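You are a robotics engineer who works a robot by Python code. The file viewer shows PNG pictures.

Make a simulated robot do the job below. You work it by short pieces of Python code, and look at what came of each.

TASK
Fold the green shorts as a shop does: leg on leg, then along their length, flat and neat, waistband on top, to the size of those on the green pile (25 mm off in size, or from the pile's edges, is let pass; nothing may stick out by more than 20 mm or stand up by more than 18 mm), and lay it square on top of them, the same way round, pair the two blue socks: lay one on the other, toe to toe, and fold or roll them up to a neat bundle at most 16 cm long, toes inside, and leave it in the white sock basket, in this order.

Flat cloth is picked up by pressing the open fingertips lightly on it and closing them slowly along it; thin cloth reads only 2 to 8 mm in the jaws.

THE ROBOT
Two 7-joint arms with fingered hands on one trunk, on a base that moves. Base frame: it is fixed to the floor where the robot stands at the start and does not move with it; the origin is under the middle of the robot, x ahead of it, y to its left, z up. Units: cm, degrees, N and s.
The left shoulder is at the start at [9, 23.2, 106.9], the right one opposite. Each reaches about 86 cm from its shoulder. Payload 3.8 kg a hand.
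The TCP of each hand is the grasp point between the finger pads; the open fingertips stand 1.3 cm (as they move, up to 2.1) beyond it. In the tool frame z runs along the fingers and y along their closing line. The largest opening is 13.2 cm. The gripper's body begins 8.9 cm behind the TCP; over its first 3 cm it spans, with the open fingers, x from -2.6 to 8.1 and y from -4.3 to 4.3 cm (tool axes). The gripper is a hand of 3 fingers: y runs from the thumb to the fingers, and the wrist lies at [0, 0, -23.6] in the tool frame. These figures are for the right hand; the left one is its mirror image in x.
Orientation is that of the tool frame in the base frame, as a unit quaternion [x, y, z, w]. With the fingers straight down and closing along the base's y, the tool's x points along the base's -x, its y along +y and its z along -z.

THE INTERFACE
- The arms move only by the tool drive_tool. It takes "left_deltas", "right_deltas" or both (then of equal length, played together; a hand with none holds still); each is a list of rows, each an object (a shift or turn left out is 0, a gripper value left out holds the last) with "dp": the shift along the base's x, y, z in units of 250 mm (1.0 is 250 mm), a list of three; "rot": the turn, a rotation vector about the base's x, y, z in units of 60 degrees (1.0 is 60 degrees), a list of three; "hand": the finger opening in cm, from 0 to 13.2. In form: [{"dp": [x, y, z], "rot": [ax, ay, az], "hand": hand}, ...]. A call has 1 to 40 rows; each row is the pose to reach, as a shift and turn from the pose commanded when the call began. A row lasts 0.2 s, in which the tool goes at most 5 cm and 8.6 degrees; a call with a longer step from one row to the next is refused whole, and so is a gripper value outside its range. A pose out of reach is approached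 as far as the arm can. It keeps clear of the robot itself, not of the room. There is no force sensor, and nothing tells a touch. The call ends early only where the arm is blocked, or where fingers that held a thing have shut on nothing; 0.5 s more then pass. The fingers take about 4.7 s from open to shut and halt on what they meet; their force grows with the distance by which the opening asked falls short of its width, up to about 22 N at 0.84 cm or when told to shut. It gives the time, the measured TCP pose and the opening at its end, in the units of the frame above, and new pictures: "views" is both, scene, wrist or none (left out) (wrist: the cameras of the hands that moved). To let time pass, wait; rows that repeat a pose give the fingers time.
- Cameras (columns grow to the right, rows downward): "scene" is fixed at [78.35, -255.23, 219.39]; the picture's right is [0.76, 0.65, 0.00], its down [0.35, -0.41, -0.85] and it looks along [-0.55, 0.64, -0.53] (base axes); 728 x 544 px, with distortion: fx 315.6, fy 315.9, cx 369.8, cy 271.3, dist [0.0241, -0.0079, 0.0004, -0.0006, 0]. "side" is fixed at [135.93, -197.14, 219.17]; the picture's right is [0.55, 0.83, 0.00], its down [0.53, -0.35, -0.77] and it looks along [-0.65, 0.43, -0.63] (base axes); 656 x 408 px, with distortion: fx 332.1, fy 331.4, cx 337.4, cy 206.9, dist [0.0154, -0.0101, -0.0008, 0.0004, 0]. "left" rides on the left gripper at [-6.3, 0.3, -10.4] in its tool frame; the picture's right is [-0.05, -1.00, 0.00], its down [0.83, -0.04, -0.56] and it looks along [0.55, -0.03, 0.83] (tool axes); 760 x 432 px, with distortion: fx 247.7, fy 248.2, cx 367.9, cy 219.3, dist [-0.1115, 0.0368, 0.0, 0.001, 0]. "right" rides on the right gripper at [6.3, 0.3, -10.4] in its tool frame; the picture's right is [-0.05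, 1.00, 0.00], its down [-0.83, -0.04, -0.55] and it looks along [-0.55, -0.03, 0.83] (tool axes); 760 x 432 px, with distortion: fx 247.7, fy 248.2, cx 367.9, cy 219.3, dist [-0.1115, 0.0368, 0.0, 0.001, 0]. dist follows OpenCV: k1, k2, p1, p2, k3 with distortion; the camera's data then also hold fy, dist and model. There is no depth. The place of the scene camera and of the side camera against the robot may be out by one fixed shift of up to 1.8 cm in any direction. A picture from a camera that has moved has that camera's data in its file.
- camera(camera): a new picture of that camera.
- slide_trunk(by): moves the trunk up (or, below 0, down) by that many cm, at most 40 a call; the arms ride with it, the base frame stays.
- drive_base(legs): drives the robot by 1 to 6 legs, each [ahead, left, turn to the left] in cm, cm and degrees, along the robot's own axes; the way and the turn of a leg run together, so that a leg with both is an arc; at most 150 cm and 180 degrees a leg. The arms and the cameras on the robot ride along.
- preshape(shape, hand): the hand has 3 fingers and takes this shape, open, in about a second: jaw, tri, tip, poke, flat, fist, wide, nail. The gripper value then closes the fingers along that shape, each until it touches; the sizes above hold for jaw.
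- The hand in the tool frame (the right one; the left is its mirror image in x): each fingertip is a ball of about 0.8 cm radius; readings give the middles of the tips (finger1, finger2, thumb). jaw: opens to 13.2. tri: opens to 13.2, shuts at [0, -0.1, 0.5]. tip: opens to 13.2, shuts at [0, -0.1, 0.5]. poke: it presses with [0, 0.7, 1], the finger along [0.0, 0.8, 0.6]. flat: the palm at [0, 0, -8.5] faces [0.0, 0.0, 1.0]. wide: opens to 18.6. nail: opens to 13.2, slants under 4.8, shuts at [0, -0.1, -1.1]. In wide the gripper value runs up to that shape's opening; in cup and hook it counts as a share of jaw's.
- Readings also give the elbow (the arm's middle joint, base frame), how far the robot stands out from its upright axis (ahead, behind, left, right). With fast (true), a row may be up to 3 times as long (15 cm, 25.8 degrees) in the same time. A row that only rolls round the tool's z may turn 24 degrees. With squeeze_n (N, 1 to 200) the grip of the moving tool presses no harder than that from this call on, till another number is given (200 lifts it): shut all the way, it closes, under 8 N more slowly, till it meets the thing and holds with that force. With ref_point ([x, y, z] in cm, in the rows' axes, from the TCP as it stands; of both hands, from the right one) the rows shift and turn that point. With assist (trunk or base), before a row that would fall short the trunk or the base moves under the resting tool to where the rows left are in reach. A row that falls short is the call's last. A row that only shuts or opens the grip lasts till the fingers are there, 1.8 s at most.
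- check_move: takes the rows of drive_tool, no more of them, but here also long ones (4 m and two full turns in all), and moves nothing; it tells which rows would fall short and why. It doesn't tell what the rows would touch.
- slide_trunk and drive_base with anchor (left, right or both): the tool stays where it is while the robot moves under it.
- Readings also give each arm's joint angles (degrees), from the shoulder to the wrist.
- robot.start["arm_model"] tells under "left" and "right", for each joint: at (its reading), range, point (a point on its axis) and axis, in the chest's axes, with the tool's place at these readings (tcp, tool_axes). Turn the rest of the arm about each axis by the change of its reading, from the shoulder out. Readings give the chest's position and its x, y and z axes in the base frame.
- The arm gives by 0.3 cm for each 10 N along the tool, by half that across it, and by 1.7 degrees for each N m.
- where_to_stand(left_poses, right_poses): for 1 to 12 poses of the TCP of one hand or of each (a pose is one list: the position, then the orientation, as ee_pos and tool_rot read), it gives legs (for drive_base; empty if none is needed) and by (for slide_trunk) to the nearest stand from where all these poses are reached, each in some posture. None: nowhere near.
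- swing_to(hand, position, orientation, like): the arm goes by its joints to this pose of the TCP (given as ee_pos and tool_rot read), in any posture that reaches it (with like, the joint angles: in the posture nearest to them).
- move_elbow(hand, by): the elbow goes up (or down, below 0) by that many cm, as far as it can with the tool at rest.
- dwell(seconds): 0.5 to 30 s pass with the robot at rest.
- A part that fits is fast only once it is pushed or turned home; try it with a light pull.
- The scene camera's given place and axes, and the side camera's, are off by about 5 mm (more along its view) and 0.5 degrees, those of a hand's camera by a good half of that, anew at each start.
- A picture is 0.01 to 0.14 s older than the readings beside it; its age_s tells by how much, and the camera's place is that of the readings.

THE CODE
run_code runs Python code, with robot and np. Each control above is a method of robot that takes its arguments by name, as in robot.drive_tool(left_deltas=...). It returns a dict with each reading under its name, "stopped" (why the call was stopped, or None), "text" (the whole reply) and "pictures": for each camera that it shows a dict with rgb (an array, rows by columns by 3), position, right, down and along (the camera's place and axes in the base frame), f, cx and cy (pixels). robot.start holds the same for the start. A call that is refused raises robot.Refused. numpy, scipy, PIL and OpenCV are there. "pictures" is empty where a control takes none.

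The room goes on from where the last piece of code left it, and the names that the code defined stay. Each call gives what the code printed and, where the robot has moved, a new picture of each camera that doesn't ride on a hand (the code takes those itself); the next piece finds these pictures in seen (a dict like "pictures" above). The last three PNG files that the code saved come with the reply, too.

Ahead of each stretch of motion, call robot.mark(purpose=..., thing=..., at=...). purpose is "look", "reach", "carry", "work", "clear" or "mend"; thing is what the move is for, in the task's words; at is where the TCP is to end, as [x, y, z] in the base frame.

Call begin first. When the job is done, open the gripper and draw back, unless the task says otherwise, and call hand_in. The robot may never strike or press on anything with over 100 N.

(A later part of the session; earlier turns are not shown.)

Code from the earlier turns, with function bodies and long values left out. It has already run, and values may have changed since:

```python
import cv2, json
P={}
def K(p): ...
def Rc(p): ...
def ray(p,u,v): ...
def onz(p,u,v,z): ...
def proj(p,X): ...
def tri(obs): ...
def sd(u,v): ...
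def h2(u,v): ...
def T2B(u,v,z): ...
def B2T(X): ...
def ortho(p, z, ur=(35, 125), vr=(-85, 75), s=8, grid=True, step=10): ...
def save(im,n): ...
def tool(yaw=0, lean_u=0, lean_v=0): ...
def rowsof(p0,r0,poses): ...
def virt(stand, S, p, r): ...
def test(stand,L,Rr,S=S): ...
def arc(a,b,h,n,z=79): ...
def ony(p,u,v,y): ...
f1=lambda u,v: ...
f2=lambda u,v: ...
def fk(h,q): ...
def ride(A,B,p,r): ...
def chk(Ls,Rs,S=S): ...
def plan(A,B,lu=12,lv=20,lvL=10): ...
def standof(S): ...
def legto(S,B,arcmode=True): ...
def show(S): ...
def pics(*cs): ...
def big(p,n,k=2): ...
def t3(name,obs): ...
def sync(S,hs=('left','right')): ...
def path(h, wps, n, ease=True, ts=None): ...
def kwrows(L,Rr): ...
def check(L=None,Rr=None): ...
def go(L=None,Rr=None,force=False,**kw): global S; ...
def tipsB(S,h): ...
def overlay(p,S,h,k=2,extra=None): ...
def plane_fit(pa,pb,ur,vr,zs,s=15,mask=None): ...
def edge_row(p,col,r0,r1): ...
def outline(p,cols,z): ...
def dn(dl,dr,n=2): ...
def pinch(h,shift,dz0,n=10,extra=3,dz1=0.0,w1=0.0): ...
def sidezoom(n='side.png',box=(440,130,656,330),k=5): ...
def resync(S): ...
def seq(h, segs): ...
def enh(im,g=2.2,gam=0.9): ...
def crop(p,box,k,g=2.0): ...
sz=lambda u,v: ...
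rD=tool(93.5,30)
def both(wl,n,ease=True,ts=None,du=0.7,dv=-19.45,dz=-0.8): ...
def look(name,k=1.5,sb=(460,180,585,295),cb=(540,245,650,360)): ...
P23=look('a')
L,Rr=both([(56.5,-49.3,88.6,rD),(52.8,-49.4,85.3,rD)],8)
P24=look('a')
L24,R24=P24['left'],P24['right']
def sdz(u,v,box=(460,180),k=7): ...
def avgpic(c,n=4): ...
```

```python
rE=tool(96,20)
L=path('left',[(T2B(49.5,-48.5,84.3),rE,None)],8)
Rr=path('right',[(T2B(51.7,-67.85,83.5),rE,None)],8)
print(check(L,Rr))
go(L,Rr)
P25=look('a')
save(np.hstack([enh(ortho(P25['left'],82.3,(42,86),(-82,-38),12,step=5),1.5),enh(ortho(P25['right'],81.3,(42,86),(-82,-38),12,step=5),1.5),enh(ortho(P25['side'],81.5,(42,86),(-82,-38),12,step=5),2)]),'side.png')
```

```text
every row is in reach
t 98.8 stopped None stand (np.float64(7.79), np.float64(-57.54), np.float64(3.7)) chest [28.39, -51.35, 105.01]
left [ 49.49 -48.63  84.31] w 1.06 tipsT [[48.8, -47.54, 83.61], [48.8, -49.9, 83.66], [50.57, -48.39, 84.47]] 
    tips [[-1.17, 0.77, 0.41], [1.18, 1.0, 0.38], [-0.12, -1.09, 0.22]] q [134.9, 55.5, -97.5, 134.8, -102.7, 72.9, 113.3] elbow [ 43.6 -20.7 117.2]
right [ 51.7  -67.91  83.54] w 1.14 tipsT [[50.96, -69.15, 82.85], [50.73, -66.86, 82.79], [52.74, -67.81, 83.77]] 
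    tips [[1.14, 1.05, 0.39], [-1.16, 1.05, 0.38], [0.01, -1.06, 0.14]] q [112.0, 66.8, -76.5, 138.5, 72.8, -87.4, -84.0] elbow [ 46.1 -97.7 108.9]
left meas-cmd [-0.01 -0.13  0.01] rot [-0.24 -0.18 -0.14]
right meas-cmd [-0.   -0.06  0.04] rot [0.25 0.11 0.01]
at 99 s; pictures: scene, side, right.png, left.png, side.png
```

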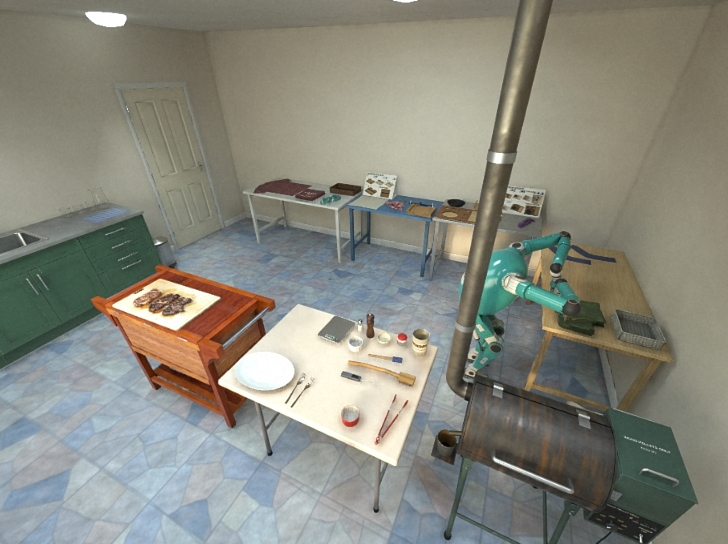

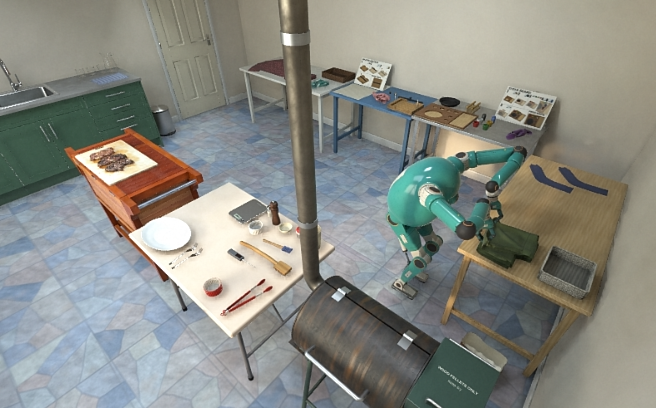

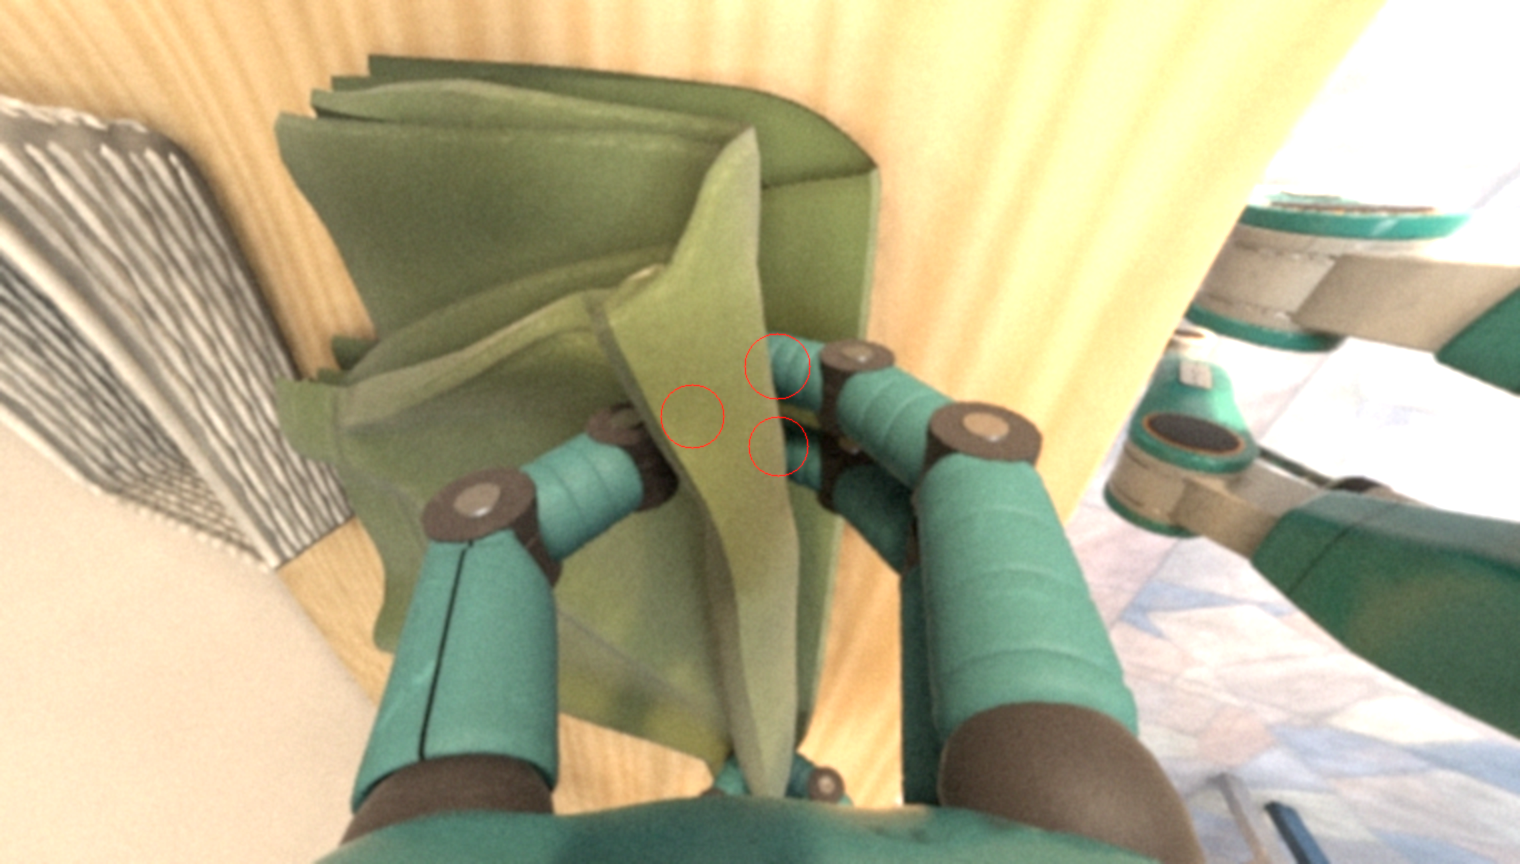

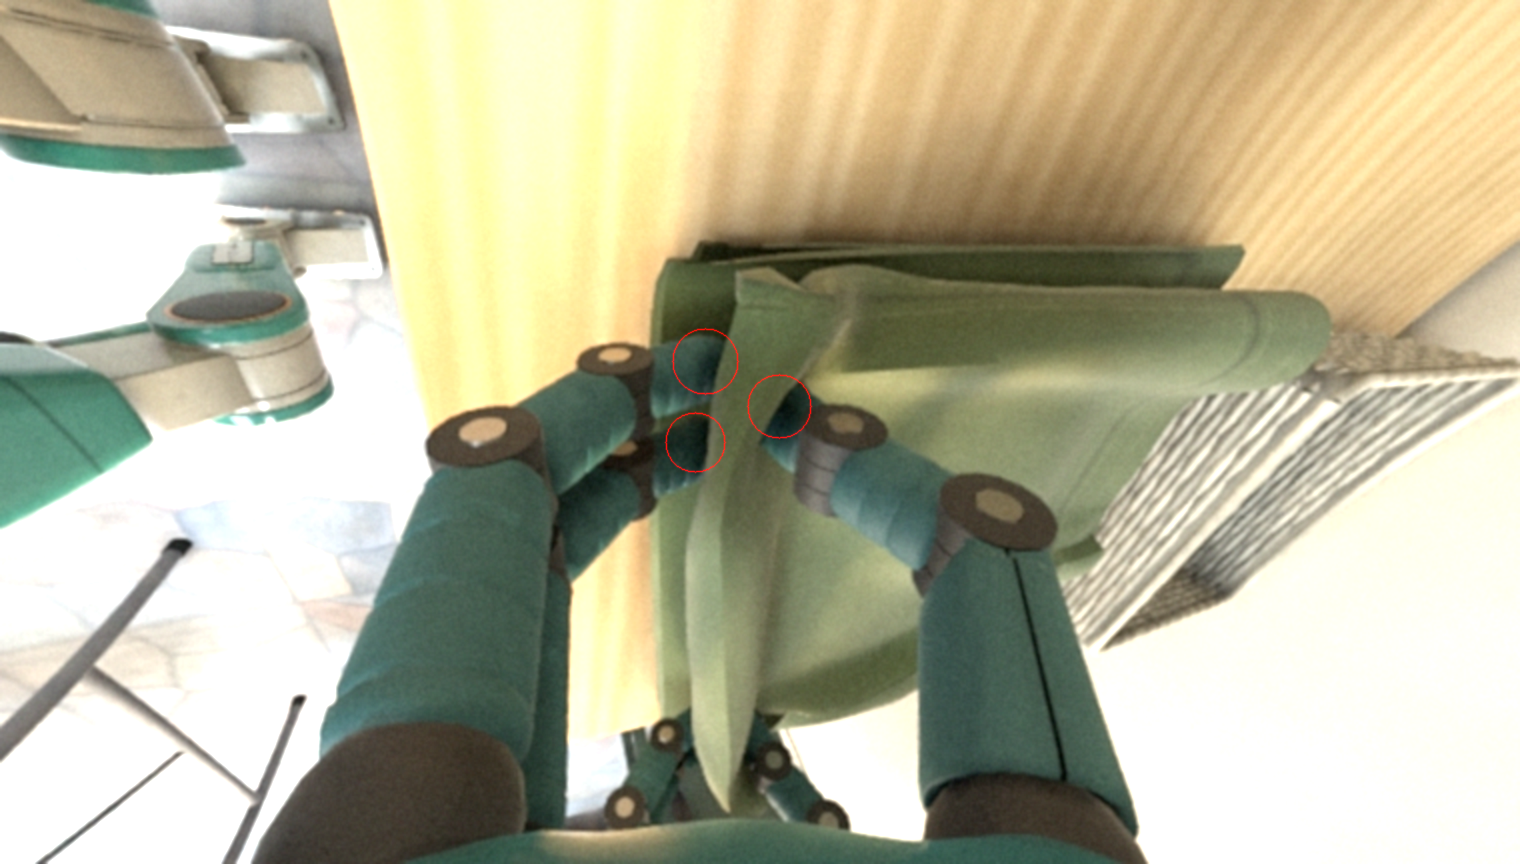

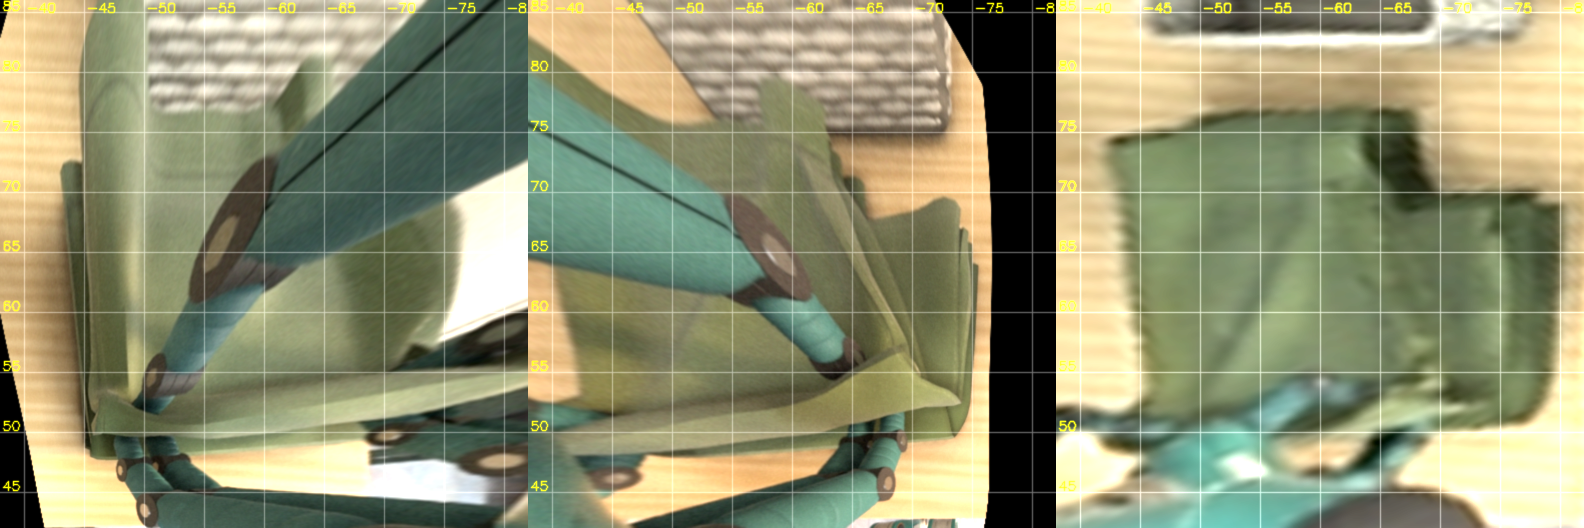

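```python
robot.mark(purpose='clear',thing='green shorts',at=T2B(60,-70,93).tolist())
rF=tool(96,14)
L=seq('left',[([(T2B(48.3,-48.6,84.5),rF,5.0)],9,False),([(T2B(48.8,-48.5,89),tool(95,8),None),(T2B(60,-47,94),tool(93,0),None)],11)])
Rr=seq('right',[([(T2B(50.3,-68,83.8),rF,5.0)],9,False),([(T2B(50.8,-68.3,88.5),tool(95,8),None),(T2B(62,-69,93.3),tool(93,0),None)],11)])
print(check(L,Rr))
go(L,Rr)
P26=look('a')
save(np.hstack([enh(ortho(P26['left'],82.3,(42,86),(-82,-38),12,step=5),1.5),enh(ortho(P26['right'],81.5,(42,86),(-82,-38),12,step=5),1.5),enh(ortho(P26['side'],81.5,(42,86),(-82,-38),12,step=5),2)]),'side.png')
```

```text
every row is in reach
t 103.7 stopped None stand (np.float64(7.78), np.float64(-57.54), np.float64(3.7)) chest [28.38, -51.34, 104.92]
left [ 59.96 -47.07  93.97] w 4.94 tipsT [[56.61, -46.01, 93.37], [56.74, -48.38, 93.47], [63.36, -46.88, 93.58]] 
    tips [[-1.22, 3.29, 0.59], [1.15, 3.28, 0.5], [-0.02, -3.41, 0.39]] q [136.6, 53.6, -89.6, 92.1, -68.2, 86.8, 65.2] elbow [ 43.7 -22.  118.1]
right [ 61.92 -69.16  93.34] w 4.79 tipsT [[58.59, -70.59, 92.8], [58.54, -68.08, 92.79], [65.21, -68.93, 92.85]] 
    tips [[1.25, 3.4, 0.54], [-1.26, 3.32, 0.54], [-0.05, -3.3, 0.5]] q [121.3, 62.9, -71.2, 96.5, 102.3, -97.5, -117.4] elbow [ 47.1 -94.7 112.5]
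left meas-cmd [-0.04 -0.07 -0.03] rot [-0.09 -0.07 -0.18]
right meas-cmd [-0.08 -0.16  0.04] rot [-0.18 -0.14  0.08]
at 104 s; pictures: scene, side, right.png, left.png, side.png
```

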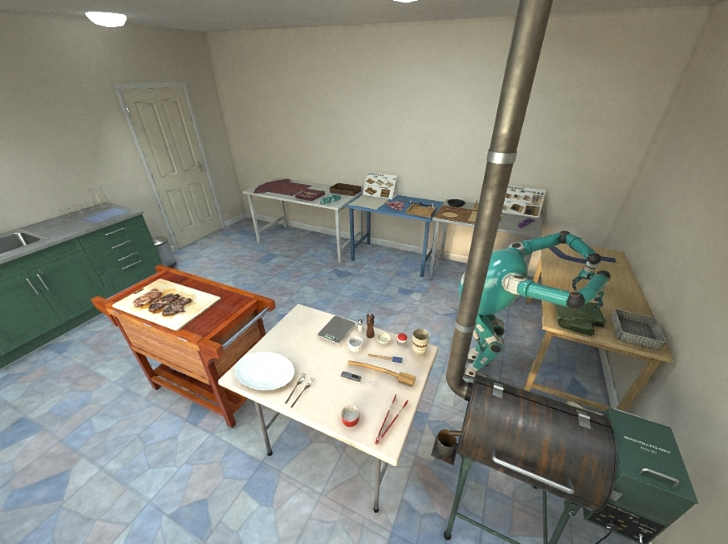

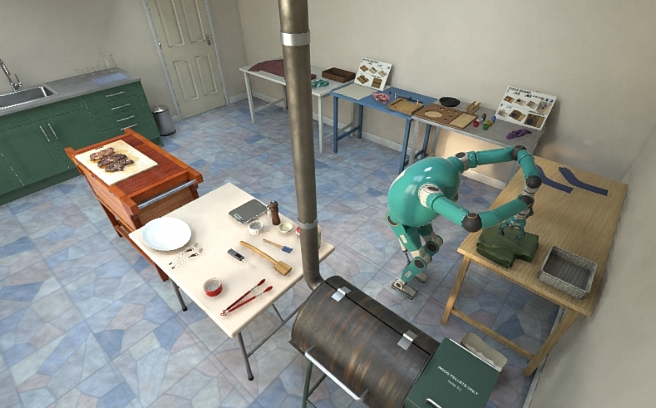

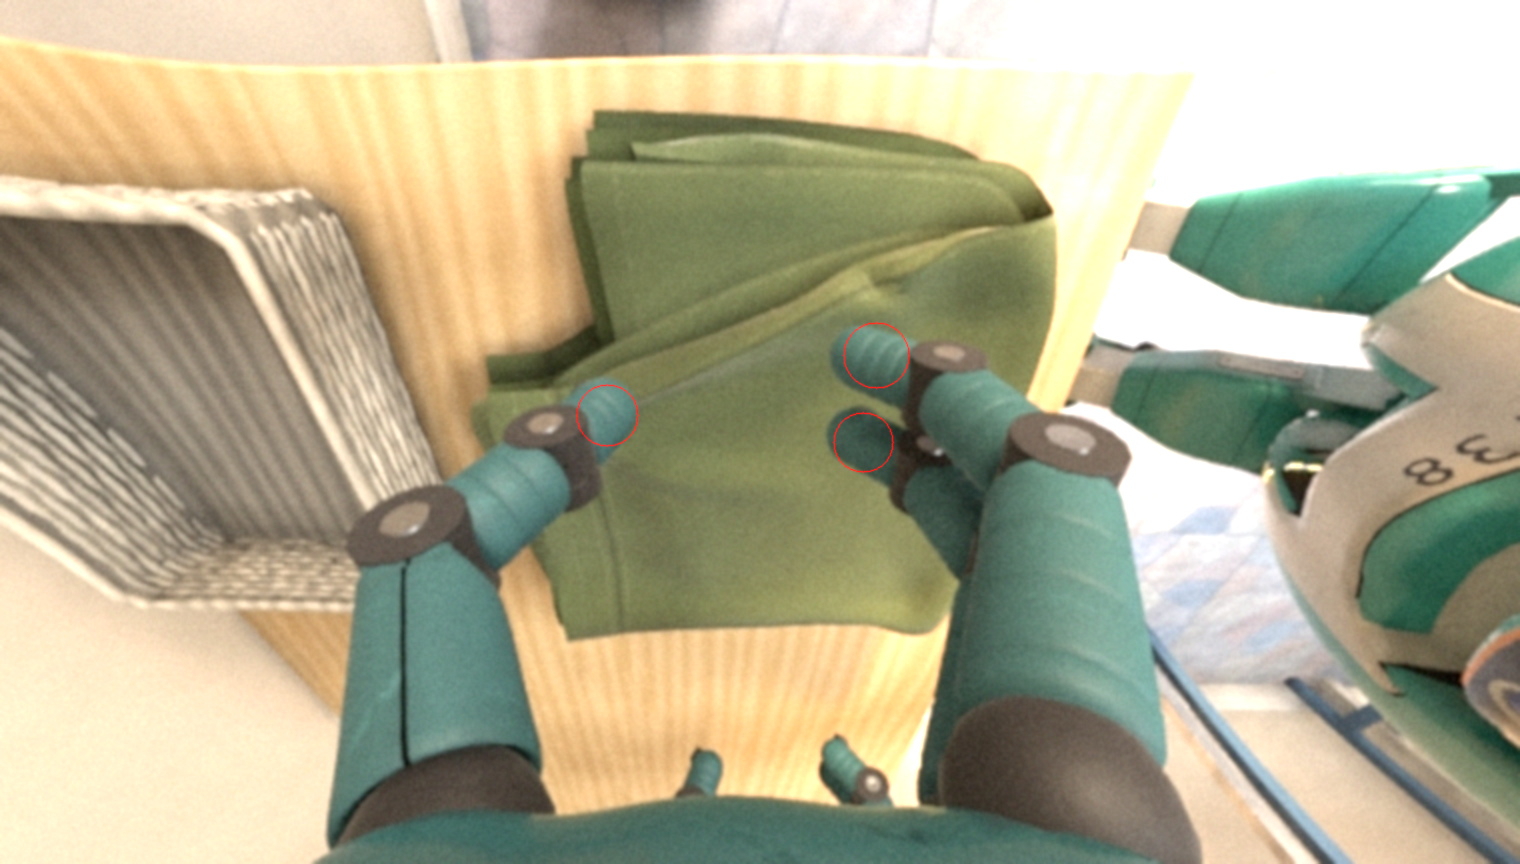

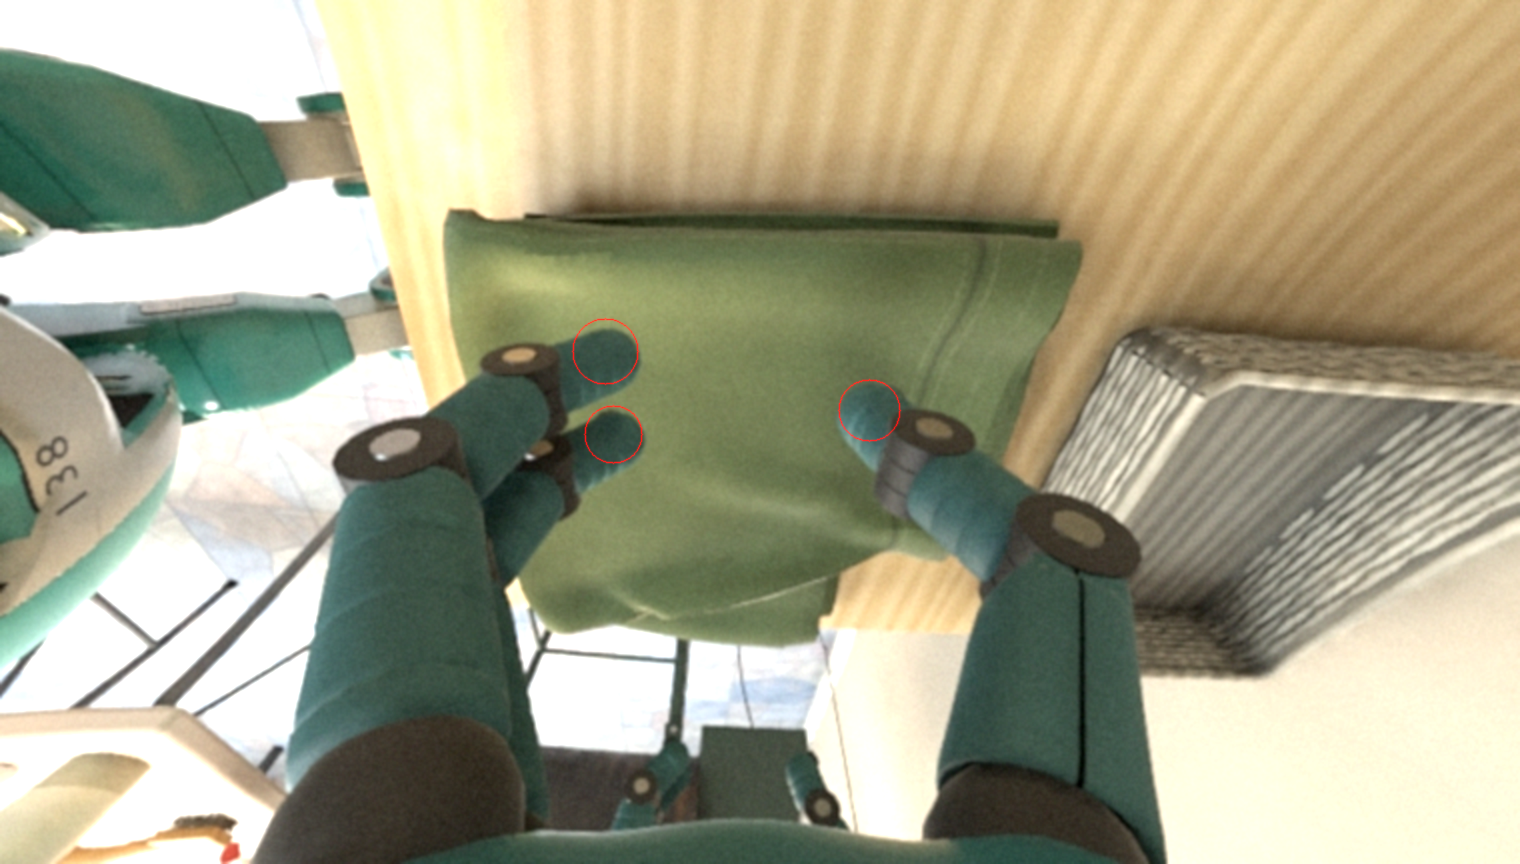

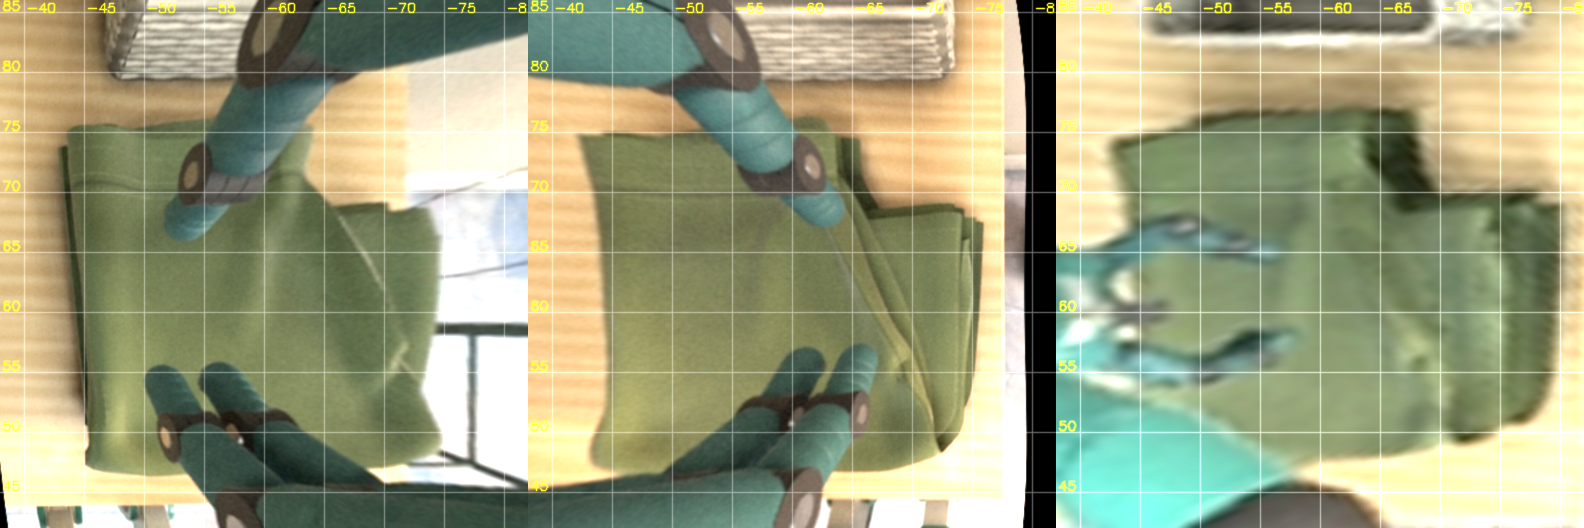

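```python
L26,R26=P26['left'],P26['right']
def avgpic(c,n=6):
    ps=[robot.camera(camera=c)['pictures'][c] for _ in range(n)];p=dict(ps[0]);p['rgb']=np.mean([q['rgb'].astype(float) for q in ps],0).round().astype(np.uint8);return p
L26=avgpic('left');R26=avgpic('right');S26=avgpic('side');C26=avgpic('scene')
def lc(p,box,k):
    x=p['rgb'][box[1]:box[3],box[0]:box[2]].astype(np.float32)
    x=cv2.resize(x,None,fx=k,fy=k,interpolation=cv2.INTER_CUBIC)
    x=x*1.9;x=x+1.0*(x-cv2.GaussianBlur(x,(0,0),4*k))
    return np.clip(x,0,255).astype(np.uint8)
save(lc(L26,(210,90,560,340),4),'left.png');save(lc(R26,(220,40,550,330),4),'right.png')
save(np.hstack([lc(S26,(470,215,550,275),10),lc(C26,(548,290,615,350),10)]),'side.png')
```

```text
at 104 s; pictures: left.png, right.png, side.png
```

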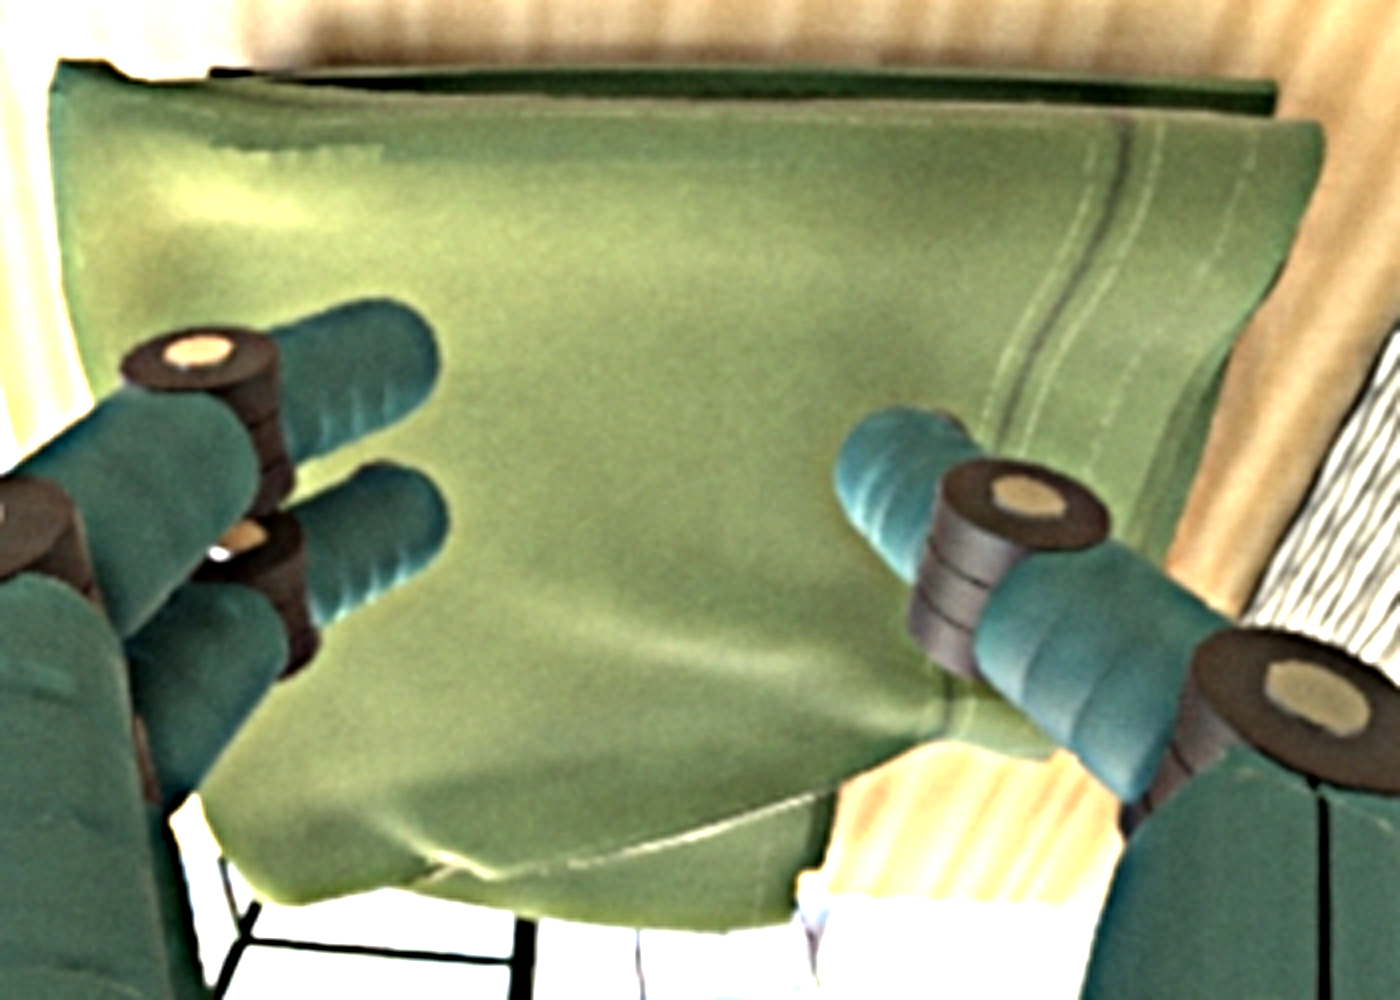

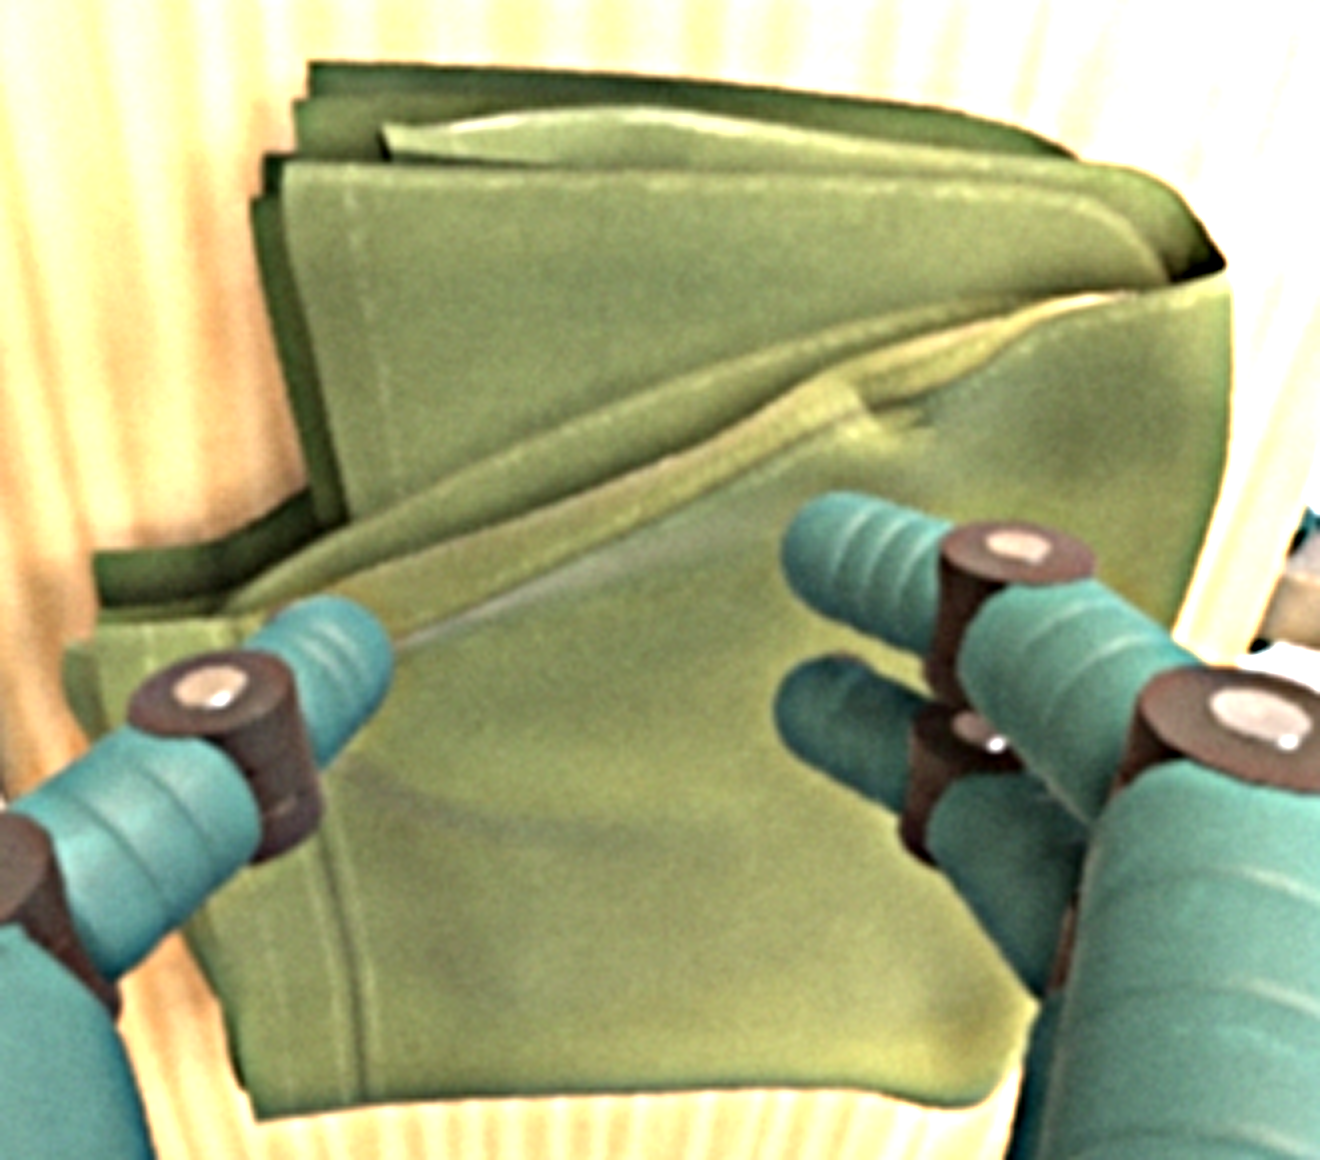

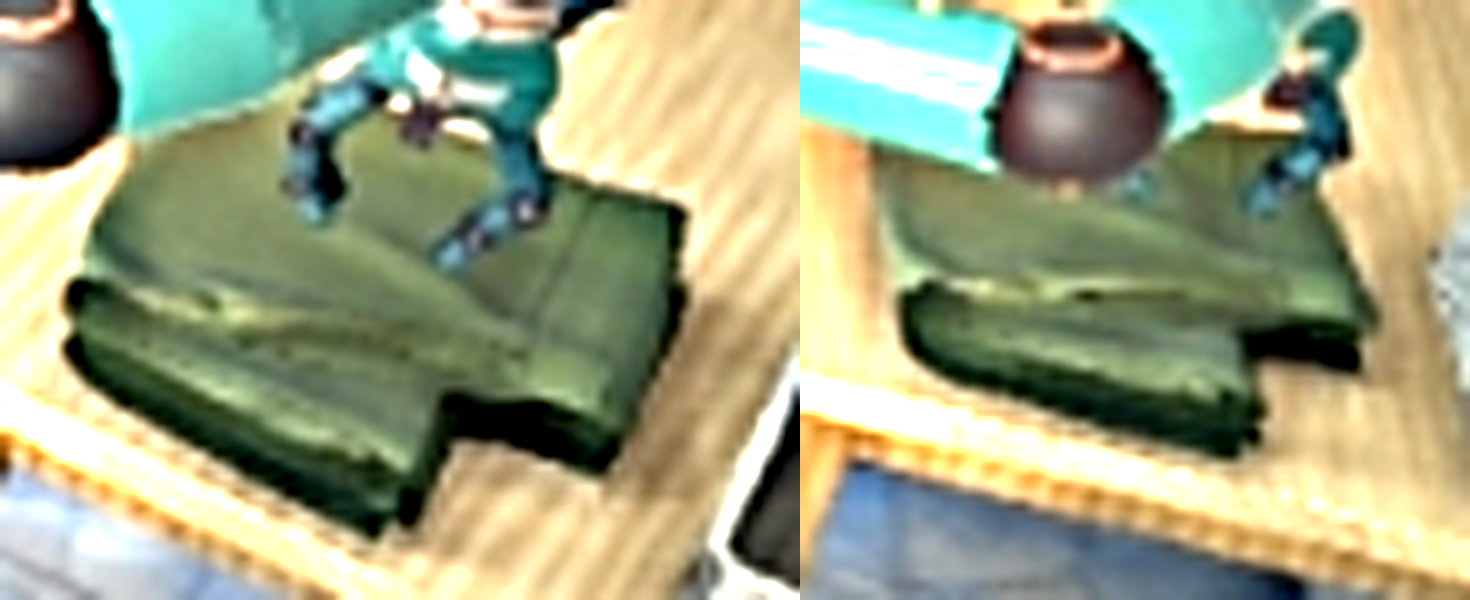

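```python
lp=lambda u,v:(210+(u+.5)/4-.5,90+(v+.5)/4-.5)
rp=lambda u,v:(220+(u+.5)/4-.5,40+(v+.5)/4-.5)
def LR(nm,a,b):
    X,r=tri([(L26,*lp(*a)),(R26,*rp(*b))]);print(nm,B2T(X).round(1),r)
LR('waist left corner',(1322,135),(258,1118))
LR('kink',(445,858),(865,420));LR('lip end',(492,876),(850,402))
LR('fold right top',(290,900),(1222,295))
LR('fold left',(100,160),(975,1105))
LR('hem corner',(797,915),(285,168))
LR('waist outer',(1050,755),(68,655))
LR('waist seam outer',(943,738),(235,640))
def curve_match(pa,ca,pb,cb):
    cb=np.array(cb,float);t=np.linspace(0,len(cb)-1,200);cbb=np.stack([np.interp(t,np.arange(len(cb)),cb[:,i]) for i in (0,1)],1)
    for a in ca:
        best=min((tri([(pa,*a),(pb,*b)]) for b in cbb),key=lambda x:x[1][0]);print('   ',B2T(best[0]).round(1),best[1])
print('lip');curve_match(L26,[lp(*a) for a in [(570,867),(700,835),(810,797),(900,755)]],R26,[rp(*b) for b in [(850,405),(700,492),(560,570),(395,645),(280,680)]])
print('lower hem lip');curve_match(L26,[lp(*a) for a in [(400,888),(520,917),(620,926),(720,932)]],R26,[rp(*b) for b in [(1130,170),(900,147),(740,120),(640,108),(520,116),(390,128)]])
print('centre hump');curve_match(R26,[rp(*b) for b in [(950,1106),(850,1088),(700,1087),(500,1097),(360,1103)]],L26,[lp(*a) for a in [(60,180),(200,190),(500,200),(900,220),(1300,230)]])
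# where the pile's corners fall in these pictures
for nm,T in [('nl',(48.3,-46,80.6)),('nr',(49.8,-73.5,80.2)),('fl',(74.7,-43.5,80.6))]:
    print(nm,(proj(L26,T2B(*T))[0]-[210,90])*4,(proj(R26,T2B(*T))[0]-[220,40])*4)
for uv in [(55,100),(52,150),(62,280),(90,390),(210,70),(1275,82)]: print(uv,[B2T(onz(L26,*lp(*uv),z)).round(1).tolist() for z in (80,82,83)])
for uv in [(1228,290),(1230,400),(1200,580),(1030,1010)]: print(uv,[B2T(onz(R26,*rp(*uv),z)).round(1).tolist() for z in (80,81.5,82.5)])
```

```text
waist left corner [ 74.5 -43.7  82.6] [0.42, 0.42]
kink [ 56.  -69.4  83.4] [0.25, 0.25]
lip end [ 57.1 -69.8  83.8] [0.33, 0.33]
fold right top [ 50.  -72.2  83.8] [0.29, 0.29]
fold left [ 48.9 -46.7  83.9] [0.15, 0.15]
hem corner [ 68.7 -74.   81.6] [0.47, 0.47]
waist outer [ 75.2 -63.3  82.6] [0.06, 0.06]
waist seam outer [ 71.4 -63.3  82.1] [0.38, 0.38]
lip
    [ 60.  -68.   84.4] [0.01, 0.01]
    [ 64.  -65.8  84.6] [0.01, 0.01]
    [ 67.2 -64.2  84.2] [0.0, 0.0]
    [ 69.7 -62.9  83.3] [0.2, 0.2]
lower hem lip
    [ 53.6 -74.3  81.4] [0.02, 0.02]
    [ 58.4 -74.7  82. ] [0.01, 0.01]
    [ 62.3 -75.   81.9] [0.01, 0.01]
    [ 66.  -74.7  82.1] [0.14, 0.14]
centre hump
    [ 50.1 -47.2  84.1] [0.0, 0.0]
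    [ 53.3 -47.3  83.4] [0.01, 0.01]
    [ 58.3 -47.1  83.2] [0.04, 0.04]
    [ 65.  -46.7  83.3] [0.0, 0.0]
    [ 69.8 -46.2  83.4] [0.01, 0.01]
nl [140.15850433  89.65251357] [ 961.83221415 1039.54114935]
nr [304.50450541 841.1792076 ] [1144.41924452  200.15761857]
fl [1263.60157529  102.05802928] [ 256.00004993 1079.12281475]
(55, 100) [[45.8, -46.5, 80.0], [46.9, -46.0, 82.0], [47.5, -45.8, 83.0]]
(52, 150) [[45.5, -47.7, 80.0], [46.6, -47.1, 82.0], [47.2, -46.9, 83.0]]
(62, 280) [[45.1, -51.1, 80.0], [46.2, -50.3, 82.0], [46.8, -49.9, 83.0]]
(90, 390) [[45.2, -54.4, 80.0], [46.4, -53.3, 82.0], [47.0, -52.7, 83.0]]
(210, 70) [[49.8, -45.5, 80.0], [50.5, -45.2, 82.0], [50.9, -45.0, 83.0]]
(1275, 82) [[75.1, -43.1, 80.0], [73.8, -42.9, 82.0], [73.2, -42.8, 83.0]]
(1228, 290) [[47.2, -71.7, 80.0], [48.1, -71.9, 81.5], [48.7, -72.1, 82.5]]
(1230, 400) [[46.3, -69.1, 80.0], [47.3, -69.5, 81.5], [47.9, -69.8, 82.5]]
(1200, 580) [[45.5, -64.3, 80.0], [46.5, -65.0, 81.5], [47.2, -65.4, 82.5]]
(1030, 1010) [[45.8, -46.9, 80.0], [46.8, -48.7, 81.5], [47.5, -49.9, 82.5]]
at 104 s; pictures: none, as the robot has not moved
```

```python
def edges_u(p,z,v,u0,u1):
    us=np.arange(u0,u1,.05);X=np.array([[T2B(u,vv,z) for u in us] for vv in np.linspace(v-.8,v+.8,7)])
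    uv=proj(p,X.reshape(-1,3)).reshape(7,-1,2).astype(np.float32)
    g=cv2.remap(p['rgb'].astype(np.float32),uv[...,0],uv[...,1],cv2.INTER_LINEAR).mean(0)[:,0]
    a,b=g[:8].mean(),g[-8:].mean();m=(a+b)/2
    idx=np.where((g[:-1]-m)*(g[1:]-m)<=0)[0]
    return round(us[idx[0] if a>b else idx[-1]],2) if len(idx) else None
for nm,p0,p1 in [('side',P['side'],S26),('scene',P['scene'],C26)]:
    print(nm,B2T(p0['position']).round(0))
    for v in (-50,-54,-58,-62,-66,-70):
        z0=80.0
        print(v,'pile near',edges_u(p0,z0,v,45,54),'now near',edges_u(p1,z0+2,v,44.5,53),'| pile far',edges_u(p0,z0,v,72,80),'now far',edges_u(p1,z0+2,v,72,80))
save(np.hstack([enh(ortho(P['side'],80,(42,82),(-82,-38),18,step=5),2),enh(ortho(S26,82,(42,82),(-82,-38),18,step=5),2)]),'o2.png')
save(np.hstack([enh(ortho(P['scene'],81.5,(42,82),(-82,-38),18,step=5),2),enh(ortho(C26,83.5,(42,82),(-82,-38),18,step=5),2)]),'o3.png')
```

```text
side [  75. -227.  219.]
-50 pile near 48.3 now near 51.3 | pile far 77.05 now far 76.3
-54 pile near 48.45 now near 47.8 | pile far 77.1 now far 77.15
-58 pile near 48.75 now near 45.9 | pile far 77.25 now far 77.4
-62 pile near 49.0 now near 45.0 | pile far 77.4 now far 77.9
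-66 pile near 49.3 now near 47.95 | pile far 76.6 now far 77.0
-70 pile near 49.65 now near 48.75 | pile far 73.1 now far 74.0
scene [   4. -267.  219.]
-50 pile near 49.7 now near 47.85 | pile far 77.4 now far 76.95
-54 pile near 49.75 now near 48.15 | pile far 77.3 now far 77.4
-58 pile near 49.7 now near 48.55 | pile far 77.7 now far 78.05
-62 pile near 49.65 now near 48.65 | pile far 77.65 now far 77.95
-66 pile near 50.2 now near 48.65 | pile far 74.55 now far 76.35
-70 pile near 50.25 now near 50.05 | pile far 73.0 now far 73.45
at 104 s; pictures: o2.png, o3.png
```

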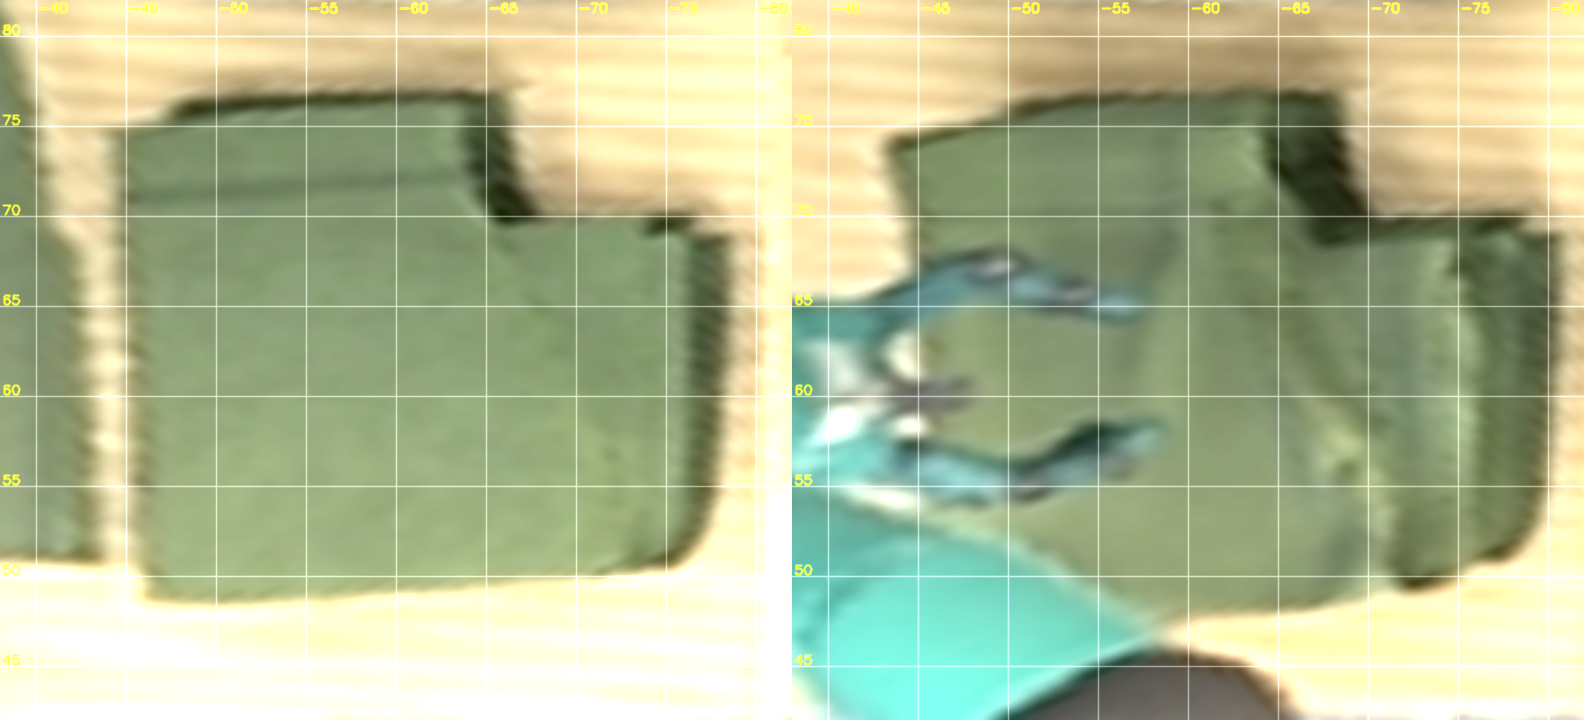

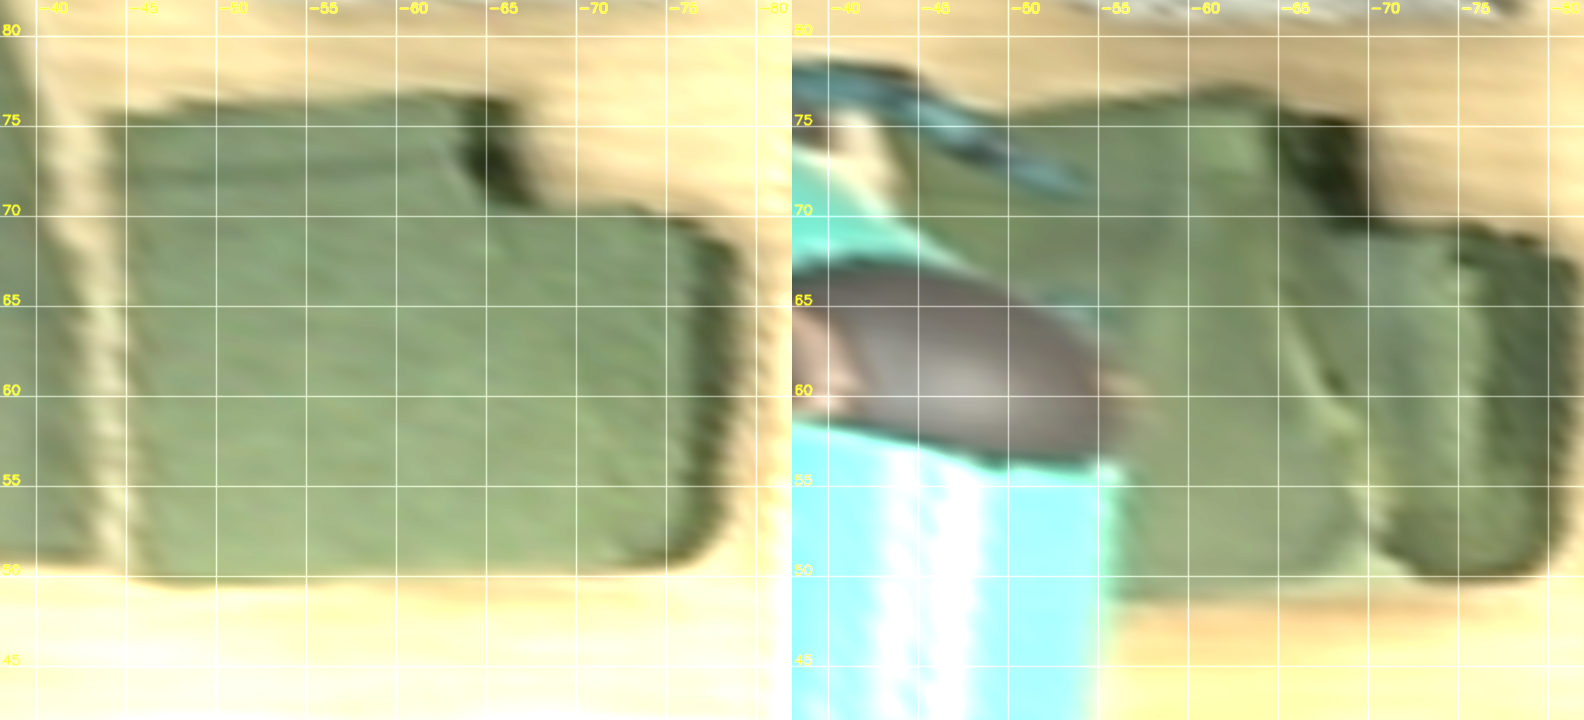

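```python
robot.mark(purpose='work',thing='green shorts',at=T2B(65.5,-70.7,83.2).tolist())
rP=tool(100,0,-8);rS=tool(115,0,0)
L=path('left',[(T2B(60.5,-50,87.5),rP,None),(T2B(60.5,-50.5,83.6),rP,None)],11)
Rr=path('right',[(T2B(61.7,-63.2,87.5),rS,7.0),(T2B(61.6,-62.4,83.5),rS,None)],11)
print(check(L,Rr))
go(L,Rr)
P27=look('a')
```

```text
every row is in reach
t 106.3 stopped None stand (np.float64(7.79), np.float64(-57.54), np.float64(3.7)) chest [28.33, -51.34, 105.1]
left [ 60.51 -50.61  83.76] w 4.94 tipsT [[57.02, -50.05, 83.19], [57.47, -52.35, 83.51], [63.86, -50.07, 83.28]] 
    tips [[-1.21, 3.33, 0.49], [1.15, 3.28, 0.5], [-0.02, -3.41, 0.39]] q [126.2, 50.7, -92.3, 94.2, -73.5, 70.4, 73.4] elbow [ 45.5 -22.  112.9]
right [ 61.54 -62.48  83.49] w 6.95 tipsT [[58.1, -65.41, 83.01], [57.2, -63.24, 82.87], [65.51, -60.62, 82.94]] 
    tips [[1.19, 4.35, 0.5], [-1.16, 4.24, 0.63], [0.0, -4.39, 0.54]] q [113.9, 51.4, -75.0, 95.0, 93.3, -89.2, -132.5] elbow [ 49.9 -89.9 107.5]
left meas-cmd [ 0.01 -0.11  0.16] rot [-0.12  0.1  -0.24]
right meas-cmd [-0.06 -0.08 -0.01] rot [-0.25  0.06  0.13]
at 106 s; pictures: scene, side, right.png, left.png, side.png
```

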